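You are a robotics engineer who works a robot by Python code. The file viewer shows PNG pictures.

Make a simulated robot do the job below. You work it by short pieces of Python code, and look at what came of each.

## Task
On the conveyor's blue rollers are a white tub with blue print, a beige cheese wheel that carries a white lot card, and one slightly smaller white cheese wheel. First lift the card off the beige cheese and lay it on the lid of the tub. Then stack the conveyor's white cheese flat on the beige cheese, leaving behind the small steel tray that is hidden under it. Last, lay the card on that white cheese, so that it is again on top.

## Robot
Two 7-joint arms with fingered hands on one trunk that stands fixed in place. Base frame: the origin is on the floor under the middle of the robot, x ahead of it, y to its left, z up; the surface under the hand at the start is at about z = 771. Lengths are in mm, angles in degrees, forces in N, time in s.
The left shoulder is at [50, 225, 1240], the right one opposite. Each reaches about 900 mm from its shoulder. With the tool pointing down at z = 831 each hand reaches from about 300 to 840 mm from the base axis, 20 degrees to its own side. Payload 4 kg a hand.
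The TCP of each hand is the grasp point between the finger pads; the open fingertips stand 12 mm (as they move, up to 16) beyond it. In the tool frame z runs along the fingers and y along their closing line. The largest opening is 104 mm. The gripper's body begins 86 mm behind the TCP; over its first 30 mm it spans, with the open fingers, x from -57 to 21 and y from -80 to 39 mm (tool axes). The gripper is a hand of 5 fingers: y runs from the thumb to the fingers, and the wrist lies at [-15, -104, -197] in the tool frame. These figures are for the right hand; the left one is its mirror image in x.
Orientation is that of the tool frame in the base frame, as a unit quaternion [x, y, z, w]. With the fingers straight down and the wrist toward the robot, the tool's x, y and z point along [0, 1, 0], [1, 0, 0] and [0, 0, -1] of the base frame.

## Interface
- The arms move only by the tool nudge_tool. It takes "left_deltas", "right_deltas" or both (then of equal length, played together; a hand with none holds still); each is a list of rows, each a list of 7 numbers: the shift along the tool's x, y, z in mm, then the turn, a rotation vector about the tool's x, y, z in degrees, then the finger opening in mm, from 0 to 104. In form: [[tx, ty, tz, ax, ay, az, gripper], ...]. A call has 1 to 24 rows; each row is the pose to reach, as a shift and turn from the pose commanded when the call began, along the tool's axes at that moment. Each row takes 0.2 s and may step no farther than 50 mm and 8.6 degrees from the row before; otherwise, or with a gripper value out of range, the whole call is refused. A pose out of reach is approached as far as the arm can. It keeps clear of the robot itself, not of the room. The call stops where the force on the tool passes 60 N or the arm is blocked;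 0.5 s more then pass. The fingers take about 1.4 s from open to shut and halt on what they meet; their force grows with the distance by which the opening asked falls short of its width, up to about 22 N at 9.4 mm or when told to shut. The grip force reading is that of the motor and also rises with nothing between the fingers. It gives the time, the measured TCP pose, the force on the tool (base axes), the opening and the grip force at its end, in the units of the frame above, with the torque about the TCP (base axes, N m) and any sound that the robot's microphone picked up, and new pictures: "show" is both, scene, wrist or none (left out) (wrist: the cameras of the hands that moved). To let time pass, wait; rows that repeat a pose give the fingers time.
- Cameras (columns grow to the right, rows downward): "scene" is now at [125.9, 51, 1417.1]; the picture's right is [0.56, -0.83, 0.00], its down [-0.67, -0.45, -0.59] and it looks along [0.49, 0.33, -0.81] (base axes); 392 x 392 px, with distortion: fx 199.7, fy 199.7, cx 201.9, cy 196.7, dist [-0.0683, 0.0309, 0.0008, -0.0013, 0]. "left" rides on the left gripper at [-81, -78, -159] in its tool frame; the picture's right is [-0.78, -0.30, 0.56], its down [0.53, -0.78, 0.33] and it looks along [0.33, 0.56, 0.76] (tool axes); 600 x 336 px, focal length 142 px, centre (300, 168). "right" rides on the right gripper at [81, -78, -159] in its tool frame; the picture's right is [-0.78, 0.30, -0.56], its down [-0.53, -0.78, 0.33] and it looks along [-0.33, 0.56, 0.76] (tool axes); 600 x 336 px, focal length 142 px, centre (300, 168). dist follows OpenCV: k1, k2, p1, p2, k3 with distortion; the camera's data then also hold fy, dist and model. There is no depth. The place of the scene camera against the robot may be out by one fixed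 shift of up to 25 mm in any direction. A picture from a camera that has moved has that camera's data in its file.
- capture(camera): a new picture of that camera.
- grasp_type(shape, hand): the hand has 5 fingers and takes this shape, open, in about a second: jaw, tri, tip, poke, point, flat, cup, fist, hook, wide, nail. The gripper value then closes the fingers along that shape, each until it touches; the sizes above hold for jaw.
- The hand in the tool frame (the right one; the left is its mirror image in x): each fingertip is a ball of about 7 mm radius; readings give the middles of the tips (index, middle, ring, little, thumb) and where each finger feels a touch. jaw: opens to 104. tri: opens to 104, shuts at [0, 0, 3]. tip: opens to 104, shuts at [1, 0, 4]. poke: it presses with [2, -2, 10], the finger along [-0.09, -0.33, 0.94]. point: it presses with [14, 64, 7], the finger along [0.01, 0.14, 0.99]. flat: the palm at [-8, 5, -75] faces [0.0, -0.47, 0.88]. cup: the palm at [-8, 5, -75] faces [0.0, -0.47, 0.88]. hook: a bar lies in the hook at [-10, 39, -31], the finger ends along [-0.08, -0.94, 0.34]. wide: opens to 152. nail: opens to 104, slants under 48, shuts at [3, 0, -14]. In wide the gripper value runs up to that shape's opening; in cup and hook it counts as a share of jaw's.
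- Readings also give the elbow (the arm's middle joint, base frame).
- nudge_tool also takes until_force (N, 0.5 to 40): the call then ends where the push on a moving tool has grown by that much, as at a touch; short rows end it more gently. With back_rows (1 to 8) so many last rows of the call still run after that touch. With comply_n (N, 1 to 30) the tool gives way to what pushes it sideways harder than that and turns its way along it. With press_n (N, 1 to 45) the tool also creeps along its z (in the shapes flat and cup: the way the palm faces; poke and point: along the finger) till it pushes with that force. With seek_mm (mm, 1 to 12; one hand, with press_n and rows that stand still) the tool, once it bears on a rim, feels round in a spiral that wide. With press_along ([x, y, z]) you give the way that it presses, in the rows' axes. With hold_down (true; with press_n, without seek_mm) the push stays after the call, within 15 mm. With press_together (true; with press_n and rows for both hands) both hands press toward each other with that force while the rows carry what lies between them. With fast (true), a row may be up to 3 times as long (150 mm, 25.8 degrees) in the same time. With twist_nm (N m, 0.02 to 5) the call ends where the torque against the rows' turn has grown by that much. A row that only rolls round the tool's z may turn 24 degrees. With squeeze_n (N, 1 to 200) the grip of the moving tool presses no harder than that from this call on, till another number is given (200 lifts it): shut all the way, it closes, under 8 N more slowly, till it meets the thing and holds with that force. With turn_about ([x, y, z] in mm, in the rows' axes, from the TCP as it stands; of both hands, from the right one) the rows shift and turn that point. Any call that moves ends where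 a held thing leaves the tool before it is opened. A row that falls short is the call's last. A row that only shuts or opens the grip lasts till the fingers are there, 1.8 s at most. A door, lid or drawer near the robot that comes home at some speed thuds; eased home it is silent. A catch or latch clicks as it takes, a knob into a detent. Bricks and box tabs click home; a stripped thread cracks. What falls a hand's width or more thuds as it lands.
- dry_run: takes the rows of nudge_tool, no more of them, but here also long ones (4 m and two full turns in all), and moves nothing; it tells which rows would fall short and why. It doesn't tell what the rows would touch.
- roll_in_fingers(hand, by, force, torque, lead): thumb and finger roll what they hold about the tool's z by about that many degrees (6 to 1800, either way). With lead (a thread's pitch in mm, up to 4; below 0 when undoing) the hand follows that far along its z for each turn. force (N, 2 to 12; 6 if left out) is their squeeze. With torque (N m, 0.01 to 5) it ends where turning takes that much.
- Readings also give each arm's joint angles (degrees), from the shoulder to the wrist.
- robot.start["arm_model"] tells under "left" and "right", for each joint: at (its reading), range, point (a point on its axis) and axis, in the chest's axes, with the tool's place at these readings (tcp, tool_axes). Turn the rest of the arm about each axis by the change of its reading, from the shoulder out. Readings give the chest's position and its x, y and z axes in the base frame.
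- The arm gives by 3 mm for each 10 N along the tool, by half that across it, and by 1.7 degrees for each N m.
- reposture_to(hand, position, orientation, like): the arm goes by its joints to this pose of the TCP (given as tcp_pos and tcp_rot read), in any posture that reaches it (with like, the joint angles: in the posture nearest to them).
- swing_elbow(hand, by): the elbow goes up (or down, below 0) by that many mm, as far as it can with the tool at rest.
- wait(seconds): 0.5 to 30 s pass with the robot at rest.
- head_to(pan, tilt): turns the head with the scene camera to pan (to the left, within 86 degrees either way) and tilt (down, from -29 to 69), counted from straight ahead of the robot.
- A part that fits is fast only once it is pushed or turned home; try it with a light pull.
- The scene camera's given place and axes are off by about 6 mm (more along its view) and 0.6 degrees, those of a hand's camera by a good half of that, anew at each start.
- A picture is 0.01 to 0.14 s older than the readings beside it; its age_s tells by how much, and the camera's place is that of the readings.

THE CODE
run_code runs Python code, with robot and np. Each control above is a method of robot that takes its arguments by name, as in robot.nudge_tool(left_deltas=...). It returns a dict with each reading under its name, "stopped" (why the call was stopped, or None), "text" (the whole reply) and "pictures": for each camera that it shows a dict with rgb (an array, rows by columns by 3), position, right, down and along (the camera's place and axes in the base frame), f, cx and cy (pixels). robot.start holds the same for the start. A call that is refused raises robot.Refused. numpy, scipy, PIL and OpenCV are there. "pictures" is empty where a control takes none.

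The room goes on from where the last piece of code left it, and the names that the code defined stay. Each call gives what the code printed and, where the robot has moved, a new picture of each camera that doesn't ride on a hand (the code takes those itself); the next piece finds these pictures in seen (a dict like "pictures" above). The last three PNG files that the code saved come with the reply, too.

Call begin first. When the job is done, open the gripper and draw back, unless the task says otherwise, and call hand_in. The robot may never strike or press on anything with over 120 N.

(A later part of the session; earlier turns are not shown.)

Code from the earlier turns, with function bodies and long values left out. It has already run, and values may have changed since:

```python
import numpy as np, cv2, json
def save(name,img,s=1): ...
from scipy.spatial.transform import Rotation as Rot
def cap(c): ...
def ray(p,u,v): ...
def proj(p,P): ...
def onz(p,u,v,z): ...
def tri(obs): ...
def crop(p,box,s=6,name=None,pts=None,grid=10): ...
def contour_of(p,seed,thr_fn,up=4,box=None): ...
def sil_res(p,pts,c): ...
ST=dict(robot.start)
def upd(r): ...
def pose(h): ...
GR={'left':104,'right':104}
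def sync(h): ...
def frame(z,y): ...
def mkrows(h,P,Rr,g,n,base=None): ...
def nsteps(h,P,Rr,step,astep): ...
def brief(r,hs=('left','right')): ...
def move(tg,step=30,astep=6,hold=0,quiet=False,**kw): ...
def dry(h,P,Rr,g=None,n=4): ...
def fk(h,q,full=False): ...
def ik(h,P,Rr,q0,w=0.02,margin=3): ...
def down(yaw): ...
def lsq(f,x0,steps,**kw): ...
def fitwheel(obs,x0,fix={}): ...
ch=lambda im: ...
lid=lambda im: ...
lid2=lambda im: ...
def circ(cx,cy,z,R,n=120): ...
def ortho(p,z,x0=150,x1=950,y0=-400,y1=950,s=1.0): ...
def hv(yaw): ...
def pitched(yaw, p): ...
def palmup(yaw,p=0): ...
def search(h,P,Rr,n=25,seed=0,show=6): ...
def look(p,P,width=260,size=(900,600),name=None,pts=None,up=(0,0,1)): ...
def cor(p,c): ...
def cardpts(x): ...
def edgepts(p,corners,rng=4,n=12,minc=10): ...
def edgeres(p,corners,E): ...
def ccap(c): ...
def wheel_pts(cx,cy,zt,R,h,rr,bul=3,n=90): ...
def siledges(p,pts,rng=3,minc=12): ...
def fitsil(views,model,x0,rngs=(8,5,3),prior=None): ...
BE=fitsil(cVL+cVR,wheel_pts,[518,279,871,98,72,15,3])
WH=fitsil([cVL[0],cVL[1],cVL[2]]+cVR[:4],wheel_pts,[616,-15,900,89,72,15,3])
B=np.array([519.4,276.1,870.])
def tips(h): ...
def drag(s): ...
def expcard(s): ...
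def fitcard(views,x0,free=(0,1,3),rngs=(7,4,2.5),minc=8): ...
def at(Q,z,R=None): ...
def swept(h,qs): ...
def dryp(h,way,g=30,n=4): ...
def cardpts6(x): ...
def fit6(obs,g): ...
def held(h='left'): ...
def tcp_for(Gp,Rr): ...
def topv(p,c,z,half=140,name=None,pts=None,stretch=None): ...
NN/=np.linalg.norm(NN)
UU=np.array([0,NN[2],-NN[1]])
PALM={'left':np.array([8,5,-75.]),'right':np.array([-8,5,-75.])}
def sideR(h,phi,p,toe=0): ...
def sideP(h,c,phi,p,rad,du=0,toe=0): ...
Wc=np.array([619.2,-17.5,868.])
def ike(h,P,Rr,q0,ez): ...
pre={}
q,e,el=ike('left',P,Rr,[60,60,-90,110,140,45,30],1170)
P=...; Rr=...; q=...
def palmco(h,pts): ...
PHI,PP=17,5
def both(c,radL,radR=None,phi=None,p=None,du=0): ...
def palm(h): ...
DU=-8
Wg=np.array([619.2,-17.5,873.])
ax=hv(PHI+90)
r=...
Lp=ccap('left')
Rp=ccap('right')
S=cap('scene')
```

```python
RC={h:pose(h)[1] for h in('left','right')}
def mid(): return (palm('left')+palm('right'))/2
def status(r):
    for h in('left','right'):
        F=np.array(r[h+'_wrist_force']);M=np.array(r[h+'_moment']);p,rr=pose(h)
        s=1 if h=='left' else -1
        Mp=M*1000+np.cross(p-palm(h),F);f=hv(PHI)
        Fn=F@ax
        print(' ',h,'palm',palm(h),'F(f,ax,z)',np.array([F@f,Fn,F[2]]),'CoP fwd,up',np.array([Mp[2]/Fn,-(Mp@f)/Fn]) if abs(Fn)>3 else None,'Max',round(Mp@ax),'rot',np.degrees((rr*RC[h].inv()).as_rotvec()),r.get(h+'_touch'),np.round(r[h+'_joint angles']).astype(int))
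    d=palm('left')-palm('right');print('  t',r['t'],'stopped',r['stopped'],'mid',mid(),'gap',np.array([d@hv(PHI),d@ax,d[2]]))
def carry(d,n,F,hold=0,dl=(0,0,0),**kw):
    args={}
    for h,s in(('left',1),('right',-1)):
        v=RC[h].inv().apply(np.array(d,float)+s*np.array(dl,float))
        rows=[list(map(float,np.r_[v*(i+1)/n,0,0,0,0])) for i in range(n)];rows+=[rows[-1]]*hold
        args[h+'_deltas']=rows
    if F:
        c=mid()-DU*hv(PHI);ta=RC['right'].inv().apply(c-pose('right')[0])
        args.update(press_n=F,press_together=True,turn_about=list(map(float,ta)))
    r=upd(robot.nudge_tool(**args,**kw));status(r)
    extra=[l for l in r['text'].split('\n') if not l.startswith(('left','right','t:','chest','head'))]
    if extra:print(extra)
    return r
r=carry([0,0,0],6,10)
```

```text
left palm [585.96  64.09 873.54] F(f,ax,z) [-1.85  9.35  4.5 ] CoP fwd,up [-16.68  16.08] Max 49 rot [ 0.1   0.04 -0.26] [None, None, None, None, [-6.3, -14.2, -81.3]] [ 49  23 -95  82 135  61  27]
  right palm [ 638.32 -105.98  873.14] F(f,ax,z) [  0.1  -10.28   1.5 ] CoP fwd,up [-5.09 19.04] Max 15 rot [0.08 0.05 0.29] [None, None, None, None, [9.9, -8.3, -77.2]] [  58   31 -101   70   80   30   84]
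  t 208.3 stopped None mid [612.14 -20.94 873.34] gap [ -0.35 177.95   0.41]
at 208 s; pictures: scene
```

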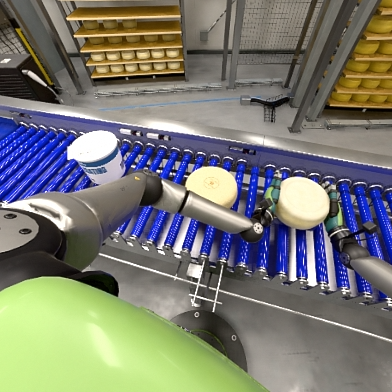

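```python
r=carry([0,0,0],4,0,dl=12*ax)
sync('left');sync('right')
DU=-42;Wg=np.array([619.2,-17.5,879.])
r=move(both(Wg,106,du=DU),step=5,until_force=4)
for h,s in(('left',1),('right',-1)):
    r=move({h:(*sideP(h,Wg,PHI,PP,84,DU),0)},step=1,until_force=3,quiet=True)
    print(h,'palm radius',s*(palm(h)-Wg)@ax,palm(h),r.get(h+'_touch'))
RC={h:pose(h)[1] for h in('left','right')}
r=carry([0,0,0],6,10)
for h in('left','right'):
    print([None if t is None else palmco(h,[t])[0] for t in r.get(h+'_touch',[])]);print(palmco(h,r[h+'_fingertips']))
```

```text
left palm [584.32  70.88 872.77] F(f,ax,z) [0.18 0.57 0.2 ] CoP fwd,up None Max 18 rot [-0.07  0.03  0.08] None [ 49  24 -95  82 134  61  27]
  right palm [ 639.74 -111.44  872.88] F(f,ax,z) [ 0.31  0.32 -0.6 ] CoP fwd,up None Max 62 rot [-0.1   0.13  0.  ] None [  58   31 -101   69   79   30   85]
  t 209.6 stopped None mid [612.03 -20.28 872.83] gap [  0.31 190.56  -0.11]
t 211.7 stopped None
  left [596.5  16.1 885.2] F [0.4, -0.2, 0.4] M [0.02, 0.05, -0.02] op 0.0 gf 0.0 q [ 47  27 -96  90 134  66  24] el [ 283  368 1021]
  right [619.5 -56.9 883.8] F [-0.8, 0.4, -0.6] M [-0.01, -0.03, 0.0] op 95.8 gf 0.1 q [ 56  38 -99  77  81  30  80] el [ 287 -422 1074]
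   ["left joints allow a turn about the tool's z of: [360.0, -30.0]", "right joints allow a turn about the tool's z of: [140.0, -70.0]"]
t 216.3 stopped stopped in row 21 (left hand): the force on the tool changed by as much as was asked; the commanded pose now lies on the row's line, as far along as the tool got
  left [601.6  -0.5 883.6] F [0.0, 2.2, -0.1] M [0.06, 0.02, 0.04] op 0.0 gf 0.1 q [ 47  24 -95  88 134  66  23] el [ 290  352 1017]
   ["left joints allow a turn about the tool's z of: [360.0, -30.0]", "stopped in row 21 (left hand): the force on the tool changed by as much as was asked; the commanded pose now lies on the row's line, as far along as the tool got"]
left palm radius 89.80766275631817 [551.26  55.64 878.28] [None, None, [30.8, 53.3, -46.8], None, None]
t 221.2 stopped stopped in row 22 (right hand): the force on the tool changed by as much as was asked; the commanded pose now lies on the row's line, as far along as the tool got
  right [615.5 -40.6 884.2] F [0.8, -2.7, -2.0] M [-0.02, -0.01, -0.02] op 95.8 gf 0.2 q [ 54  36 -97  78  83  29  76] el [ 286 -414 1064]
   ["right joints allow a turn about the tool's z of: [150.0, -70.0]", "stopped in row 22 (right hand): the force on the tool changed by as much as was asked; the commanded pose now lies on the row's line, as far along as the tool got"]
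right palm radius 89.50561949805049 [ 605.39 -115.32  878.8 ] [None, None, None, [-48.0, 44.5, -57.3], None]
  left palm [556.24  51.72 877.41] F(f,ax,z) [0.26 9.75 0.6 ] CoP fwd,up [44.31 -8.83] Max 34 rot [0.67 0.09 0.62] [None, [9.6, 50.5, -56.0], [31.0, 47.4, -59.1], None, None] [ 47  23 -94  87 135  66  22]
  right palm [ 602.79 -112.34  881.15] F(f,ax,z) [  0.72 -10.99  -1.2 ] CoP fwd,up [ 46.72 -25.42] Max 77 rot [-0.43 -0.03 -0.62] [None, [-10.1, 46.0, -62.2], [-31.1, 47.4, -59.0], [-47.3, 46.4, -58.8], None] [ 53  36 -96  79  85  28  72]
  t 222.9 stopped None mid [579.52 -30.31 879.28] gap [  3.45 170.5   -3.74]
[None, array([49.09, -4.68,  1.6 ]), array([44.89, -5.95, 23.  ]), None, None]
[[104.57   2.42 -18.9 ]
 [116.69  -0.99   2.5 ]
 [104.85   1.25  24.  ]
 [ 81.27   1.03  46.9 ]
 [ 59.38   0.37 -48.3 ]]
[None, array([42.2 , -8.02,  2.1 ]), array([44.94, -5.86, 23.1 ]), array([44.15, -5.21, 39.3 ]), None]
[[103.22   2.01 -20.2 ]
 [115.43   3.43   2.6 ]
 [105.21   1.06  25.5 ]
 [ 80.81   0.6   46.4 ]
 [ 58.45   0.75 -49.4 ]]
at 223 s; pictures: scene
```

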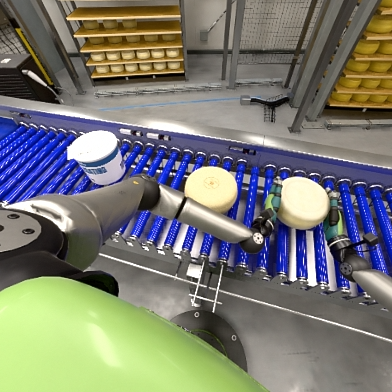

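```python
r=carry([0,0,0],6,30)
Lb,Rb=ccap('left'),ccap('right')
r=carry([0,0,12],8,30,hold=3)
for h in('left','right'): print(palmco(h,r[h+'_fingertips'])[:,1])
Lp,Rp=ccap('left'),ccap('right')
save('a.png',np.vstack([np.hstack([Lb['rgb'],Rb['rgb']]),np.hstack([Lp['rgb'],Rp['rgb']])]))
```

```text
left palm [557.41  45.18 878.51] F(f,ax,z) [ 0.77 23.71  0.9 ] CoP fwd,up [ 40.66 -14.5 ] Max -87 rot [ 1.33 -0.08  1.29] [[-7.1, 46.9, -61.3], [9.4, 48.5, -61.7], [31.2, 49.8, -60.9], [49.3, 52.8, -54.2], None] [ 47  22 -94  86 135  66  21]
  right palm [ 603.41 -111.29  878.16] F(f,ax,z) [ -0.35 -22.69  -0.3 ] CoP fwd,up [ 44.19 -18.77] Max 66 rot [-1.17 -0.31 -1.16] [[6.1, 44.2, -61.2], [-9.7, 46.2, -63.6], [-30.5, 47.4, -61.0], [-49.5, 45.7, -59.5], None] [ 53  36 -95  79  86  28  70]
  t 224.6 stopped None mid [580.41 -33.06 878.33] gap [  1.75 163.08   0.34]
  left palm [557.65  45.68 929.88] F(f,ax,z) [ 1.4  26.13 -9.1 ] CoP fwd,up [44.22 -9.49] Max 373 rot [0.17 0.5  1.51] [None, [10.1, 47.4, -57.8], [31.2, 48.2, -60.8], [48.2, 46.5, -60.2], None] [ 49  25 -90  95 140  68  14]
  right palm [ 601.98 -112.55  930.22] F(f,ax,z) [ -1.7  -25.41 -12.1 ] CoP fwd,up [ 38.65 -18.73] Max 486 rot [-0.22  0.69 -1.49] [None, [-9.9, 44.0, -63.9], [-31.0, 46.1, -61.8], [-49.3, 47.6, -60.6], None] [ 54  41 -89  88  98  22  59]
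  t 227.3 stopped None mid [579.82 -33.43 930.05] gap [  3.86 164.28  -0.33]
[ 2.07 -1.21  3.53  1.51  0.37]
[ 2.01  0.49 -0.24 -0.46  0.75]
at 227 s; pictures: scene, a.png
```

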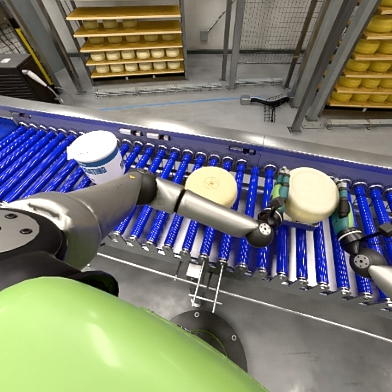

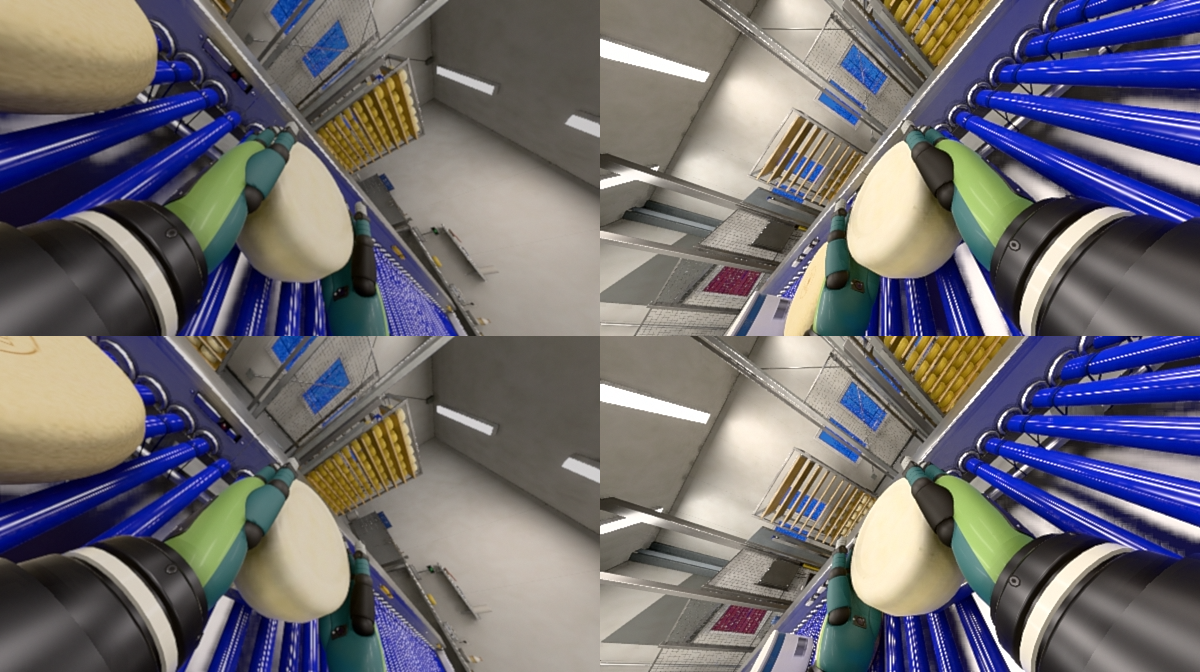

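```python
r=carry([0,0,0],3,0,dl=-3*ax,hold=3)
Lp,Rp=ccap('left'),ccap('right');S=cap('scene');crop(S,(170,130,380,270),5,'c.png');
def wheelT(cx,cy,cz,rx,ry):
    p=wheel_pts(0,0,WH[4]/2,*WH[3:]);return Rot.from_rotvec(np.radians([rx,ry,0])).apply(p)+[cx,cy,cz]
c=mid()-DU*hv(PHI)-[0,0,16]
W1=fitsil([Lp,Rp],wheelT,[*c,0,0],rngs=(6,4,3),prior=[10,10,10,10,10])
print(W1[:3]-mid())
look(Lp,c,name='a.png',pts=wheelT(*W1)[::6],width=300);look(Rp,c,name='b.png',pts=wheelT(*W1)[::6],width=300);
```

```text
left palm [557.62  45.5  930.32] F(f,ax,z) [-0.56 31.02 -3.1 ] CoP fwd,up [38.   -7.87] Max 145 rot [0.89 0.54 1.33] [None, [10.2, 46.1, -61.8], [31.2, 48.0, -61.0], [49.8, 44.4, -60.9], None] [ 49  25 -90  95 140  68  13]
  right palm [ 603.41 -113.28  931.79] F(f,ax,z) [  1.74 -31.59 -11.9 ] CoP fwd,up [ 47.07 -30.07] Max 510 rot [-0.98  0.59 -1.64] [None, [-10.4, 41.5, -61.9], [-30.8, 49.9, -56.5], [-49.6, 45.4, -57.0], None] [ 54  41 -89  88  99  22  58]
  t 229.0 stopped None mid [580.51 -33.89 931.06] gap [  2.64 165.23  -1.47]
[618.36 -21.45 908.23   3.01  -2.61] 0.28030749832830615 [48, 52]
[ 37.85  12.44 -22.83]
at 229 s; pictures: scene, c.png, a.png, b.png
```

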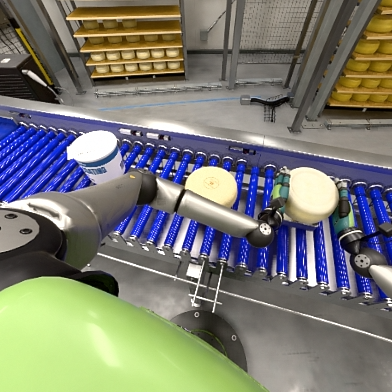

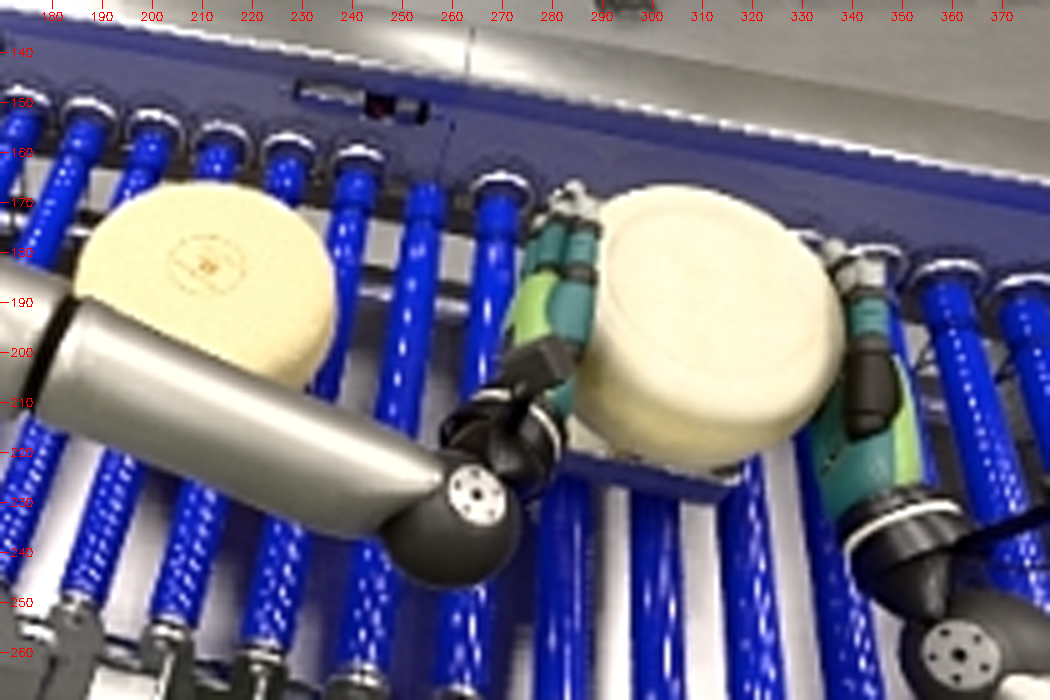

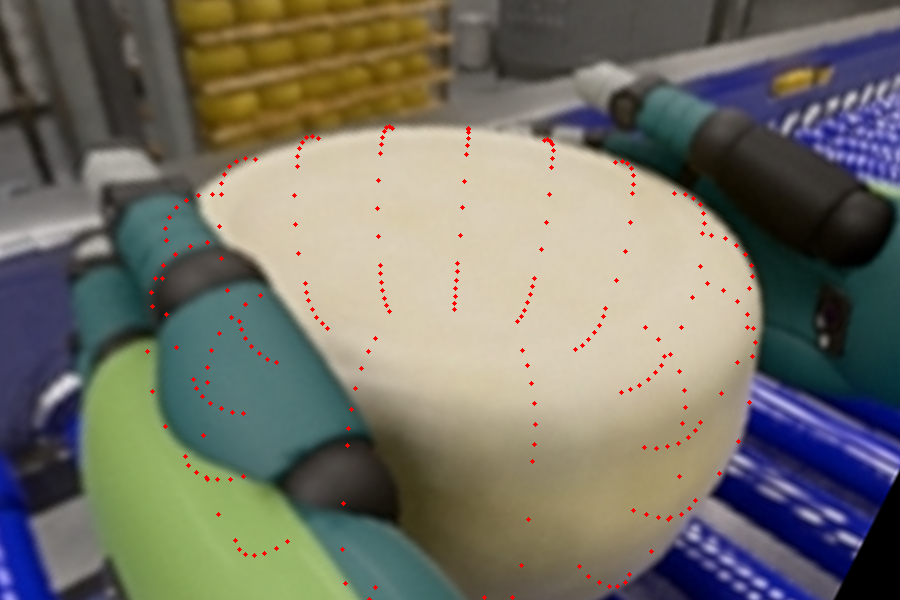

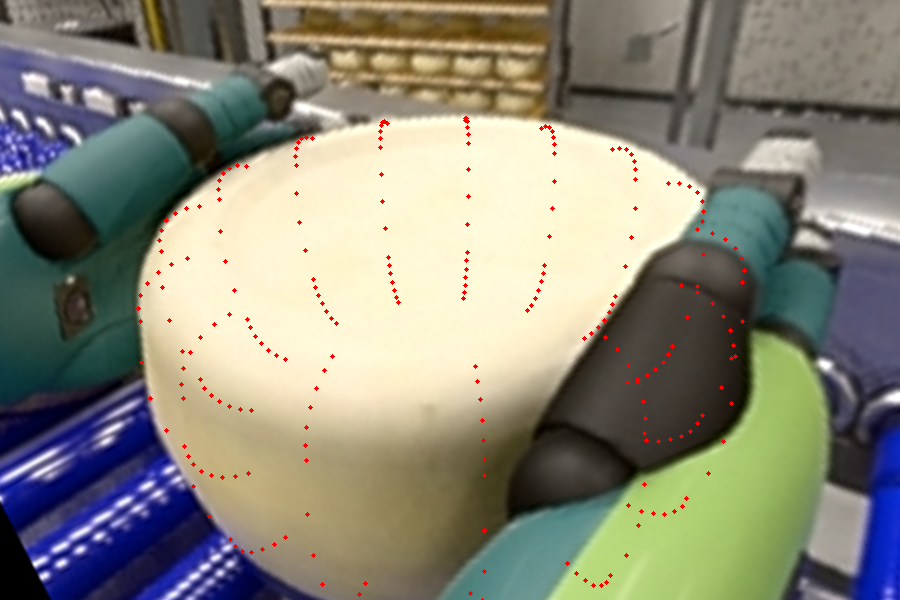

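```python
W0=fitsil([Lb,Rb],wheelT,[619,-20,863,0,0],rngs=(6,4,3),prior=[10,10,10,10,10])
r=upd(robot.wait(seconds=1.0));status(r)
Lp,Rp=ccap('left'),ccap('right')
W2=fitsil([Lp,Rp],wheelT,W1,rngs=(6,4,3),prior=[10,10,10,10,10]);print(W2[:3]-mid())
```

```text
[620.17 -17.81 861.45   1.32  -0.41] 0.20043890572932224 [44, 50]
  left palm [557.7   45.21 930.54] F(f,ax,z) [ 0.71 29.69 -8.9 ] CoP fwd,up [ 39.82 -27.9 ] Max 332 rot [0.93 0.62 1.66] [None, [10.3, 45.3, -62.6], [31.2, 47.7, -59.4], [48.9, 45.2, -59.9], None] [ 49  25 -90  95 141  68  13]
  right palm [ 603.08 -113.18  931.5 ] F(f,ax,z) [ -0.2  -29.74 -13.6 ] CoP fwd,up [ 40.5  -39.12] Max 554 rot [-1.18  0.32 -1.68] [None, [-10.2, 42.4, -63.1], [-29.7, 43.6, -61.3], [-51.2, 46.3, -58.5], None] [ 54  41 -89  88  99  22  57]
  t 230.0 stopped None mid [580.39 -33.99 931.02] gap [  2.91 164.74  -0.97]
[618.24 -21.78 908.55   3.13  -2.76] 0.1885909419425318 [48, 52]
[ 37.85  12.2  -22.47]
at 230 s; pictures: scene
```

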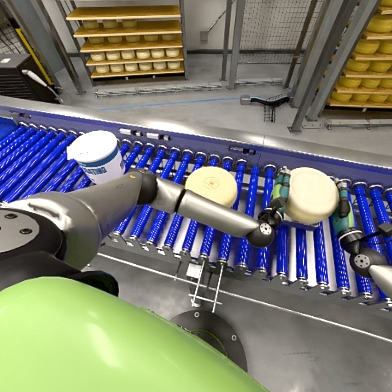

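```python
D=np.array([B[0]-W2[0],B[1]-W2[1],0])
args={}
for h in('left','right'):
    way=[np.array([0,0,25.])]+[np.array([0,0,25.])+D*(i+1)/10 for i in range(10)]+[D+[0,0,0]]
    args[h+'_deltas']=[list(map(float,np.r_[RC[h].inv().apply(w),0,0,0,0])) for w in way]
print(robot.dry_run(**args)['text'])
for h in('left','right'):
    q=np.array(ST[h+'_joint angles']);p,rr=pose(h)
    for s in(0,.33,.66,1):
        q,e=ik(h,p+[0,0,25]+D*s,rr,q,w=.05);print(h,s,q.round(),round(e,2),fk(h,q,True)[2][3].round())
```

```text
every row is in reach
left fingertips at the last pose, as now bent (base frame): [[562.0, 357.0, 948.0], [571.0, 360.0, 926.0], [560.0, 357.0, 905.0], [534.0, 350.0, 884.0], [521.0, 346.0, 980.0]]
right fingertips at the last pose, as now bent (base frame): [[600.0, 235.0, 949.0], [609.0, 237.0, 927.0], [596.0, 237.0, 907.0], [574.0, 223.0, 883.0], [559.0, 221.0, 982.0]]
left 0 [ 51.  26. -89.  98. 144.  69.  10.] 0.01 [ 300.  358. 1034.]
left 0.33 [ 49.  42. -90. 110. 140.  66.  15.] 0.01 [ 254.  445. 1059.]
left 0.66 [ 46.  59. -91. 116. 133.  60.  24.] 0.02 [ 194.  514. 1102.]
left 1 [ 44.  74. -93. 117. 121.  54.  40.] 0.03 [ 128.  557. 1157.]
right 0 [ 56.  42. -90.  92. 107.  21.  51.] 0.04 [ 276. -446. 1090.]
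right 0.33 [ 60.  32. -98.  95. 129.  32.  30.] 0.07 [ 315. -393. 1085.]
right 0.66 [  60.   19. -100.   93.  139.   42.   20.] 0.03 [ 340. -319. 1068.]
right 1 [  58.    4. -100.   85.  143.   48.   14.] 0.01 [ 344. -228. 1050.]
at 230 s; pictures: scene
```

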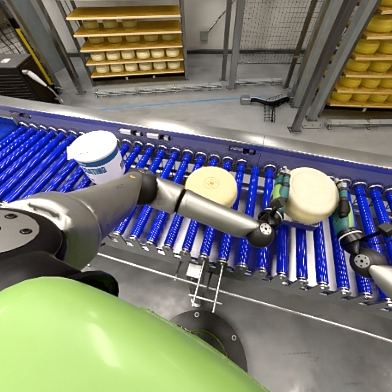

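```python
GAP0=palm('left')-palm('right');OFFW=W2[:3]-mid()
def fn(r): return (np.array(r['left_wrist_force'])@ax-np.array(r['right_wrist_force'])@ax)/2
def corr(r):
    e=GAP0-(palm('left')-palm('right'));e-=ax*(e@ax)
    return np.clip(e*.3,-1.5,1.5)+ax*np.clip((fn(r)-30)*.3,-2,2)
r=carry([0,0,27],7,0)
for k in range(2):
    if r['stopped'] or not 20<fn(r)<45: break
    r=carry(D/5,9,0,dl=corr(r))
Lp,Rp=ccap('left'),ccap('right')
W3=fitsil([Lp,Rp],wheelT,[*(mid()+OFFW),3,-3],rngs=(6,4,3),prior=[10,10,10,10,10]);print(W3[:3]-mid())
```

```text
left palm [558.58  44.69 956.82] F(f,ax,z) [-0.93 32.18 -7.6 ] CoP fwd,up [ 32.23 -20.03] Max 319 rot [1.11 0.64 1.47] [None, [9.7, 44.9, -62.8], [30.7, 48.0, -60.0], [49.6, 46.3, -61.0], None] [ 50  26 -89  99 144  69  10]
  right palm [ 602.09 -113.66  957.78] F(f,ax,z) [  1.53 -30.9  -13.8 ] CoP fwd,up [ 43.14 -36.06] Max 564 rot [-1.02  0.24 -1.75] [None, [-10.2, 46.4, -60.3], [-31.2, 43.3, -62.3], [-52.4, 46.4, -58.7], None] [ 56  43 -88  92 107  20  50]
  t 232.0 stopped None mid [580.34 -34.48 957.3 ] gap [  4.68 164.15  -0.96]
  left palm [537.48 102.82 957.34] F(f,ax,z) [-0.6  29.15 -8.6 ] CoP fwd,up [ 34.12 -21.9 ] Max 372 rot [1.42 0.77 1.35] [None, [10.0, 42.2, -64.2], [31.3, 46.2, -60.6], [49.4, 45.6, -60.4], None] [ 50  36 -90 107 142  68  12]
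  right palm [584.96 -53.41 957.87] F(f,ax,z) [ -0.01 -29.8  -13.  ] CoP fwd,up [ 35.38 -33.78] Max 434 rot [-1.21 -0.02 -1.56] [None, [-10.0, 45.1, -61.2], [-31.3, 42.9, -62.6], [-52.1, 46.2, -58.7], None] [ 58  37 -93  95 123  26  34]
  t 234.3 stopped None mid [561.22  24.7  957.61] gap [  0.28 163.28  -0.54]
  left palm [517.38 164.98 957.12] F(f,ax,z) [-0.48 30.58 -9.2 ] CoP fwd,up [ 35.79 -28.77] Max 377 rot [1.04 0.49 1.47] [None, [10.6, 42.2, -64.0], [30.5, 46.7, -61.4], [51.0, 46.6, -60.4], None] [ 48  46 -91 112 138  65  16]
  right palm [566.55   5.92 957.46] F(f,ax,z) [  0.73 -30.44 -13.7 ] CoP fwd,up [ 39.38 -40.75] Max 470 rot [-1.03  0.13 -1.63] [None, [-9.9, 36.8, -65.5], [-30.3, 41.5, -62.9], [-51.4, 45.2, -59.6], None] [ 59  30 -96  95 132  34  26]
  t 236.8 stopped None mid [541.97  85.45 957.29] gap [ -0.51 166.49  -0.34]
[575.47  96.91 931.72   5.26  -7.32] 0.29329301560545995 [48, 50]
[ 33.5   11.46 -25.58]
at 237 s; pictures: scene
```

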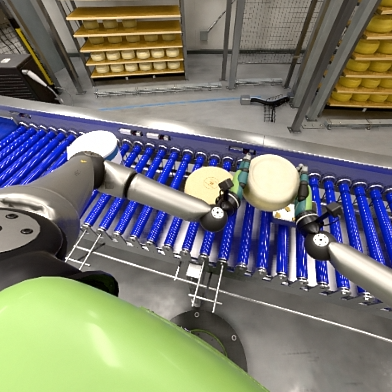

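```python
r=carry([0,0,8],4,0,dl=-4*ax)
if not r['stopped'] and 28<fn(r)<46:
    D2=np.array([B[0]-W3[0]+2,B[1]-W3[1],0]);args={}
    n=14;s=np.linspace(0,1,n+1)[1:];s=s-np.sin(2*np.pi*s)/(2*np.pi)*.8
    for h in('left','right'):
        args[h+'_deltas']=[list(map(float,np.r_[RC[h].inv().apply(D2*k),0,0,0,0])) for k in s]
    r=upd(robot.nudge_tool(**args));status(r)
Lp,Rp=ccap('left'),ccap('right')
W4=fitsil([Lp,Rp],wheelT,[*(mid()+[33,11,-26]),5,-8],rngs=(6,4,3),prior=[10,10,10,10,10]);print(W4[:3]-mid())
look(Lp,W4[:3]-[0,0,15],name='a.png',pts=wheelT(*W4)[::6],width=330);look(Rp,W4[:3]-[0,0,15],name='b.png',pts=wheelT(*W4)[::6],width=330);
S=cap('scene');crop(S,(150,120,330,260),5,'c.png');
```

```text
left palm [517.85 163.79 965.79] F(f,ax,z) [ 1.2 37.8 -8.5] CoP fwd,up [ 40.17 -18.34] Max 264 rot [1.05 0.67 1.91] [None, [10.7, 48.8, -56.2], [30.4, 44.8, -62.1], [51.2, 45.9, -61.1], None] [ 49  46 -90 113 140  66  15]
  right palm [564.49   6.94 964.35] F(f,ax,z) [ -1.52 -36.45 -14.4 ] CoP fwd,up [ 34.66 -31.48] Max 573 rot [-1.15  0.25 -2.21] [None, [-10.3, 37.7, -67.2], [-29.8, 40.2, -63.9], [-50.5, 43.9, -60.0], None] [ 60  30 -96  96 134  34  24]
  t 238.1 stopped None mid [541.17  85.36 965.07] gap [  1.26 163.63   1.44]
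  left palm [461.53 342.78 965.6 ] F(f,ax,z) [ -1.51  36.43 -11.2 ] CoP fwd,up [ 36.66 -28.07] Max 430 rot [1.38 0.88 1.61] [None, [10.7, 41.3, -64.2], [30.7, 46.5, -62.0], [51.0, 46.4, -60.8], None] [ 43  75 -90 119 123  52  38]
  right palm [514.09 186.25 965.86] F(f,ax,z) [  0.47 -36.43 -10.6 ] CoP fwd,up [ 35.7  -27.35] Max 330 rot [-1.29 -0.08 -1.85] [None, [-9.7, 36.1, -67.8], [-30.5, 44.4, -59.5], [-51.4, 42.8, -59.4], None] [ 59   3 -99  85 144  48  13]
  t 241.4 stopped None mid [487.81 264.51 965.73] gap [ -4.49 165.06  -0.26]
[520.85 277.79 940.11   6.25  -7.79] 0.18833488484797223 [45, 47]
[ 33.04  13.28 -25.62]
at 241 s; pictures: scene, a.png, b.png, c.png
```

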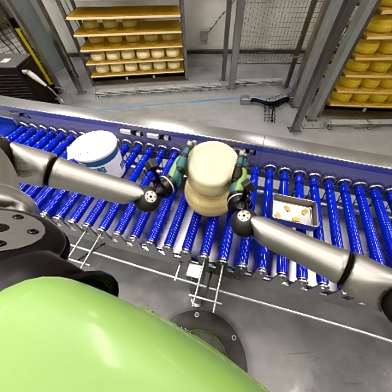

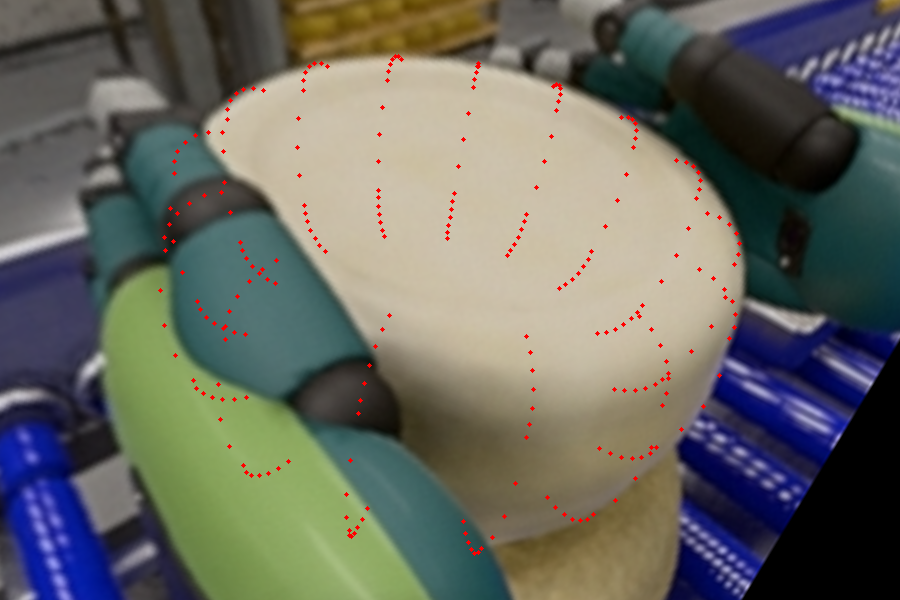

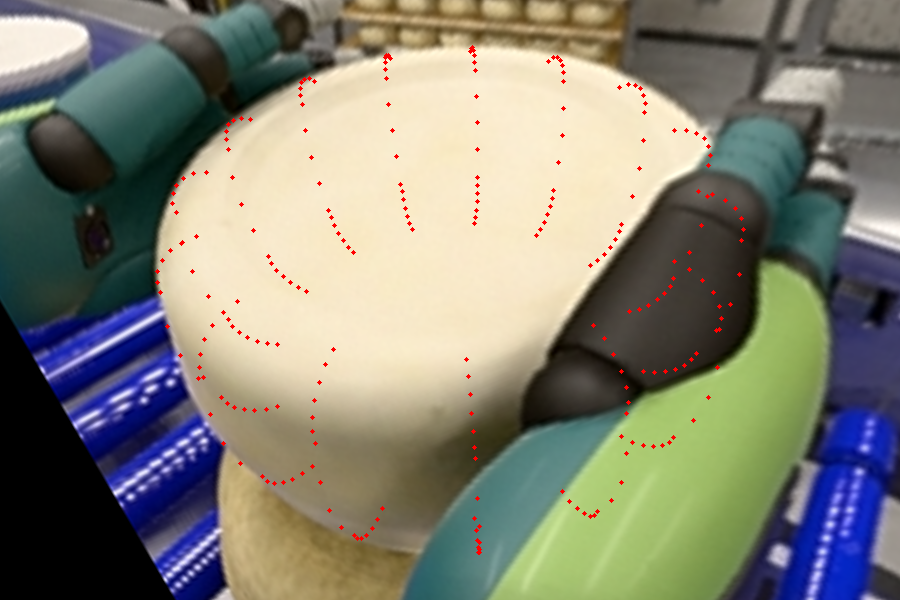

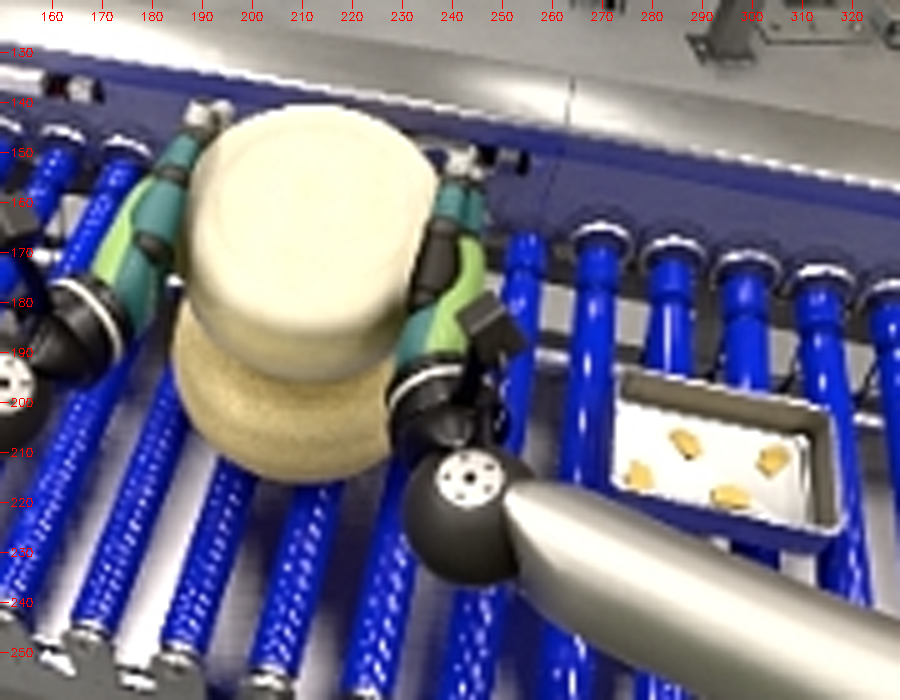

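```python
def rigid(c,rv,d,n,hold=0,**kw):
    args={};c=np.array(c,float);rv=np.radians(rv)
    for h in('left','right'):
        p=pose(h)[0];rows=[]
        for i in range(1,n+1):
            Rw=Rot.from_rotvec(rv*i/n);pn=c+Rw.apply(p-c)+np.array(d)*i/n
            rows.append(list(map(float,np.r_[RC[h].inv().apply(pn-p),np.degrees(RC[h].inv().apply(rv*i/n)),0])))
        args[h+'_deltas']=rows+[rows[-1]]*hold
    r=upd(robot.nudge_tool(**args,**kw))
    for h in RC: RC[h]=Rot.from_rotvec(rv)*RC[h]
    status(r);return r
r=rigid(W4[:3],[-5.0,7.2,0],[B[0]-W4[0],B[1]-W4[1],-10],8)
Lp,Rp=ccap('left'),ccap('right')
W5=fitsil([Lp,Rp],wheelT,[B[0],B[1],930,1,0],rngs=(6,4,3),prior=[10,10,10,10,10]);print(W5[:3]-mid())
print(tips('left')[3],tips('right')[3])
look(Lp,W5[:3]-[0,0,15],name='a.png',pts=np.r_[wheelT(*W5)[::6],wheel_pts(*BE)[::6]],width=330);look(Rp,W5[:3]-[0,0,15],name='b.png',pts=np.r_[wheelT(*W5)[::6],wheel_pts(*BE)[::6]],width=330);
```

```text
left palm [464.08 344.22 955.24] F(f,ax,z) [  0.26  36.42 -14.6 ] CoP fwd,up [ 31.3  -36.54] Max 539 rot [1.38 1.22 1.38] [None, [10.2, 40.9, -64.7], [30.8, 44.9, -61.7], [50.9, 46.6, -60.2], None] [ 44  76 -90 119 131  46  39]
  right palm [514.24 188.74 965.98] F(f,ax,z) [ -2.15 -36.46  -7.7 ] CoP fwd,up [ 22.19 -31.92] Max 189 rot [-1.27  0.01 -1.58] [None, [-12.2, 36.0, -69.2], [-30.6, 39.7, -65.6], [-52.2, 44.2, -61.7], None] [  63    3 -100   87  161   48    6]
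  t 243.5 stopped None mid [489.16 266.48 960.61] gap [ -2.52 163.36 -10.73]
[519.32 273.66 927.67   1.38  -0.72] 0.19106718687452456 [45, 41]
[ 30.16   7.18 -32.94]
[527.71 365.67 889.5 ] [579.12 203.71 901.85]
at 243 s; pictures: scene, a.png, b.png
```

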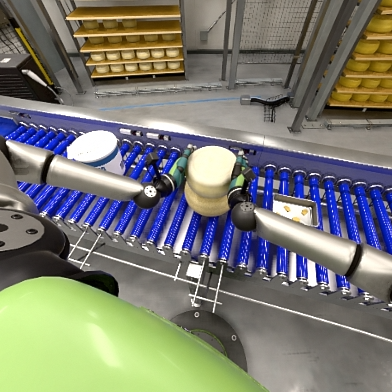

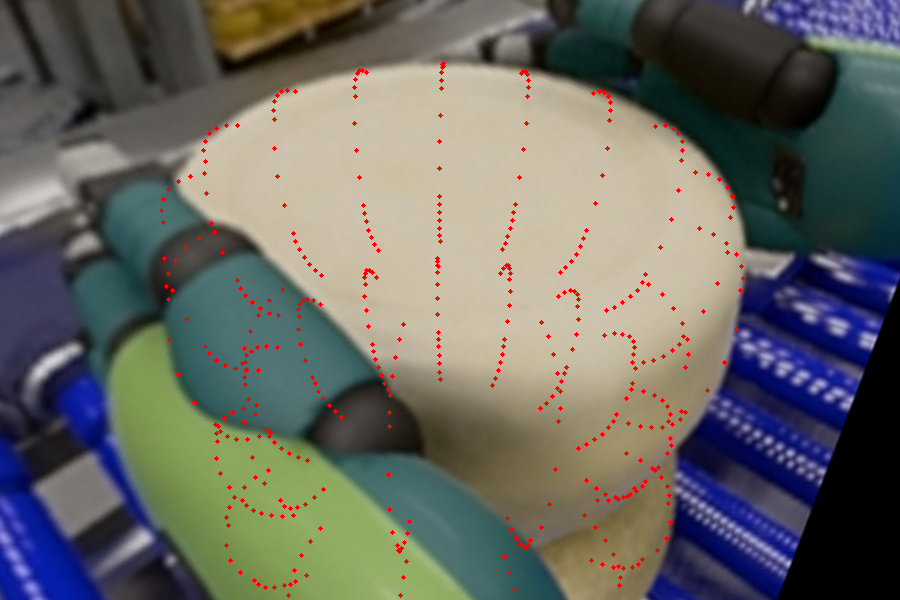

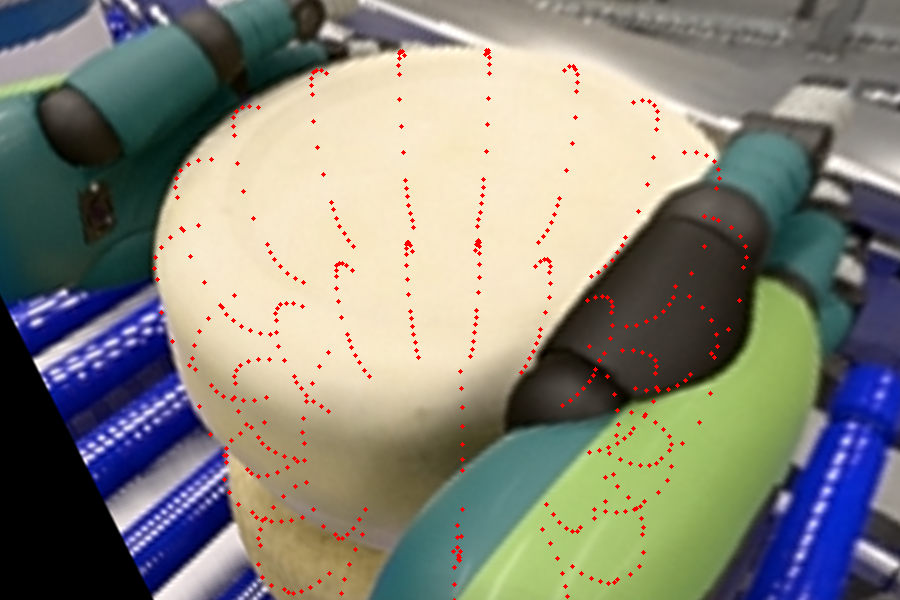

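```python
r=carry([0,2,-10],5,0,hold=2)
for k in range(8):
    fz=r['left_wrist_force'][2]+r['right_wrist_force'][2];print('Fz',fz)
    if fz>-4 or r['stopped']: break
    r=carry([0,0,-2.5],2,0,hold=3)
Lp,Rp=ccap('left'),ccap('right')
W6=fitsil([Lp,Rp],wheelT,[B[0],B[1],913,1,0],rngs=(6,4,3),prior=[10,10,10,10,10]);print(W6[:3]-mid())
```

```text
left palm [464.17 347.22 946.06] F(f,ax,z) [  0.27  36.1  -13.6 ] CoP fwd,up [ 32.29 -34.88] Max 507 rot [1.59 1.12 1.29] [None, [10.1, 41.1, -64.0], [30.5, 45.7, -61.7], [50.7, 47.2, -60.2], None] [ 43  75 -90 118 129  46  40]
  right palm [515.51 190.62 956.61] F(f,ax,z) [ -0.77 -37.41  -9.1 ] CoP fwd,up [ 26.16 -33.51] Max 277 rot [-1.37  0.03 -1.46] [None, [-12.5, 35.7, -67.8], [-30.3, 38.9, -64.6], [-50.9, 43.2, -61.5], None] [  62    3 -100   85  159   46    6]
  t 245.4 stopped None mid [489.84 268.92 951.34] gap [ -3.31 164.77 -10.55]
Fz -22.7
  left palm [462.97 345.82 943.33] F(f,ax,z) [  0.73  35.23 -12.4 ] CoP fwd,up [ 34.12 -37.57] Max 456 rot [1.56 1.22 1.39] [None, [9.7, 40.7, -64.0], [31.0, 46.2, -61.6], [50.4, 47.1, -59.9], None] [ 43  75 -90 118 129  47  40]
  right palm [515.62 190.91 952.22] F(f,ax,z) [ -0.5 -35.5  -9.5] CoP fwd,up [ 27.59 -37.11] Max 268 rot [-1.55 -0.12 -1.37] [None, [-11.9, 37.7, -65.8], [-29.9, 40.0, -64.4], [-51.2, 43.7, -60.4], None] [  61    3 -100   85  159   46    6]
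  t 246.9 stopped None mid [489.29 268.37 947.77] gap [ -5.06 163.53  -8.89]
Fz -21.9
  left palm [462.58 347.14 942.32] F(f,ax,z) [ -1.89  36.24 -12.3 ] CoP fwd,up [ 33.07 -36.57] Max 437 rot [1.71 1.16 1.38] [None, [9.6, 40.6, -64.0], [30.6, 44.6, -62.3], [50.9, 46.6, -60.3], None] [ 43  75 -90 117 129  47  40]
  right palm [516.99 190.15 950.25] F(f,ax,z) [  0.98 -36.48  -8.5 ] CoP fwd,up [ 34.81 -36.38] Max 253 rot [-1.54 -0.42 -1.53] [None, [-12.7, 35.3, -68.1], [-31.0, 44.0, -59.0], [-52.6, 41.8, -61.2], None] [  61    3 -100   84  158   46    7]
  t 248.4 stopped None mid [489.78 268.64 946.28] gap [ -6.13 166.04  -7.93]
Fz -20.8
  left palm [461.66 345.11 938.28] F(f,ax,z) [  1.07  35.65 -13.2 ] CoP fwd,up [ 33.12 -38.02] Max 467 rot [1.81 1.02 1.19] [None, [10.2, 41.1, -64.1], [30.3, 45.3, -61.9], [51.0, 47.8, -59.8], None] [ 42  75 -90 117 128  47  41]
  right palm [515.14 189.77 947.51] F(f,ax,z) [ -1.66 -36.2   -7.6 ] CoP fwd,up [ 22.3  -33.46] Max 340 rot [-1.48 -0.18 -1.19] [None, [-13.1, 37.2, -67.8], None, [-50.7, 42.9, -61.2], None] [  61    3 -100   84  158   46    7]
  t 249.9 stopped None mid [488.4  267.44 942.9 ] gap [ -5.72 164.19  -9.23]
Fz -20.799999999999997
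  left palm [464.54 346.3  938.04] F(f,ax,z) [ 0.2  37.58 -9.6 ] CoP fwd,up [ 36.76 -34.76] Max 446 rot [1.72 1.18 1.53] [None, [11.1, 50.1, -55.4], [30.3, 45.0, -61.8], [50.9, 47.0, -60.3], None] [ 42  75 -90 117 129  47  40]
  right palm [516.47 190.08 946.79] F(f,ax,z) [  0.79 -36.74  -7.4 ] CoP fwd,up [ 32.1  -47.99] Max 203 rot [-2.29 -0.63 -1.38] [None, None, [-29.3, 37.9, -64.0], [-50.8, 43.1, -57.8], None] [  61    2 -101   84  158   46    6]
  t 251.4 stopped None mid [490.5  268.19 942.41] gap [ -3.98 164.58  -8.74]
Fz -17.0
  left palm [463.26 347.82 937.94] F(f,ax,z) [ 1.79 36.99 -8.7 ] CoP fwd,up [ 37.95 -34.67] Max 324 rot [2.24 0.95 1.41] [None, None, [31.6, 45.6, -58.4], [50.1, 47.0, -59.3], None] [ 42  74 -90 116 128  47  41]
  right palm [516.39 191.54 947.4 ] F(f,ax,z) [ -1.42 -36.79  -1.2 ] CoP fwd,up [ 19.04 -23.06] Max 19 rot [-1.85 -0.7  -0.9 ] [None, [-12.3, 35.8, -68.3], [-30.3, 39.0, -65.8], [-50.8, 41.9, -61.8], None] [  61    2 -102   84  158   46    8]
  t 252.9 stopped None mid [489.83 269.68 942.67] gap [ -5.12 164.99  -9.46]
Fz -9.899999999999999
  left palm [463.87 345.12 936.46] F(f,ax,z) [-1.5  34.44 -4.4 ] CoP fwd,up [ 27.76 -31.62] Max 218 rot [2.15 0.96 1.19] [None, [10.0, 40.3, -63.9], [31.4, 44.4, -62.4], [50.3, 44.9, -60.8], None] [ 44  74 -92 116 128  47  42]
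  right palm [515.36 191.92 946.99] F(f,ax,z) [  0.16 -35.39   3.5 ] CoP fwd,up [ 24.93 -30.82] Max -142 rot [-2.19 -0.97 -1.14] [None, [-13.2, 37.9, -67.0], [-30.1, 39.7, -66.4], [-51.2, 42.6, -62.9], None] [  61    2 -101   84  157   46    7]
  t 254.4 stopped None mid [489.61 268.52 941.73] gap [ -4.44 161.56 -10.54]
Fz -0.9000000000000004
[518.73 280.6  908.08   0.57  -1.32] 0.23709407215114386 [43, 46]
[ 29.12  12.08 -33.64]
at 254 s; pictures: scene
```

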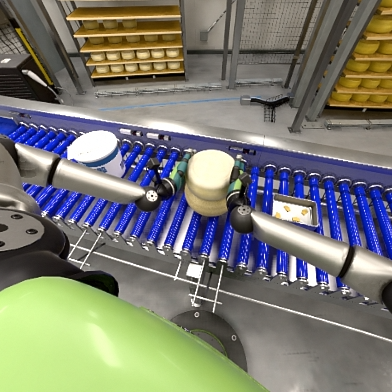

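```python
r=carry([0,0,0],10,0,dl=12*ax)
r=carry([0,0,0],10,0,dl=14*ax)
r=carry([0,0,0],5,0,dl=20*ax)
sync('left');sync('right')
Lp,Rp=ccap('left'),ccap('right')
W7=fitsil([Lp,Rp],wheelT,[B[0],B[1]+2,909,1,0],rngs=(6,4,3),prior=[10,10,10,10,10])
look(Lp,W7[:3]-[0,0,25],name='a.png',width=330);look(Rp,W7[:3]-[0,0,25],name='b.png',width=330);
```

```text
left palm [463.11 348.71 935.39] F(f,ax,z) [-0.22 21.5  -6.6 ] CoP fwd,up [ 34.02 -34.64] Max 260 rot [1.12 0.66 0.95] [None, [9.8, 40.4, -63.7], [31.3, 45.0, -61.2], [50.0, 44.5, -60.7], None] [ 44  75 -92 116 126  47  44]
  right palm [516.24 188.25 947.25] F(f,ax,z) [  1.93 -18.99   0.3 ] CoP fwd,up [ 39.75 -54.8 ] Max -151 rot [-1.95 -1.1  -0.91] [None, None, None, [-50.9, 42.8, -56.4], None] [  61    3 -101   84  156   46    8]
  t 256.9 stopped None mid [489.67 268.48 941.32] gap [ -3.9  168.98 -11.86]
  left palm [462.03 350.87 937.67] F(f,ax,z) [-0.18  0.79 -1.4 ] CoP fwd,up None Max 35 rot [-0.15 -0.13  0.25] [None, None, None, [50.4, 48.5, -57.5], None] [ 43  76 -91 115 123  46  47]
  right palm [513.85 184.18 946.54] F(f,ax,z) [ 1.06 -3.36  0.2 ] CoP fwd,up [ 41.68 -22.02] Max 5 rot [-0.04 -0.19 -0.12] [None, None, None, [-54.6, 66.6, -41.0], None] [  60    4 -100   85  155   44    9]
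  t 259.5 stopped None mid [487.94 267.52 942.11] gap [ -0.81 174.55  -8.87]
  left palm [455.45 370.59 938.96] F(f,ax,z) [-0.09 -0.29  0.3 ] CoP fwd,up None Max -29 rot [ 0.   -0.19  0.24] None [ 42  78 -91 115 120  45  51]
  right palm [518.76 166.95 946.24] F(f,ax,z) [-1.24  0.06 -0.7 ] CoP fwd,up None Max -10 rot [ 0.21 -0.09 -0.03] None [  60    7 -100   87  154   43   10]
  t 261.0 stopped None mid [487.1  268.77 942.6 ] gap [ -1.01 213.25  -7.28]
[516.19 277.3  909.04   1.49  -0.28] 0.20641598351588458 [50, 50]
at 261 s; pictures: scene, a.png, b.png
```

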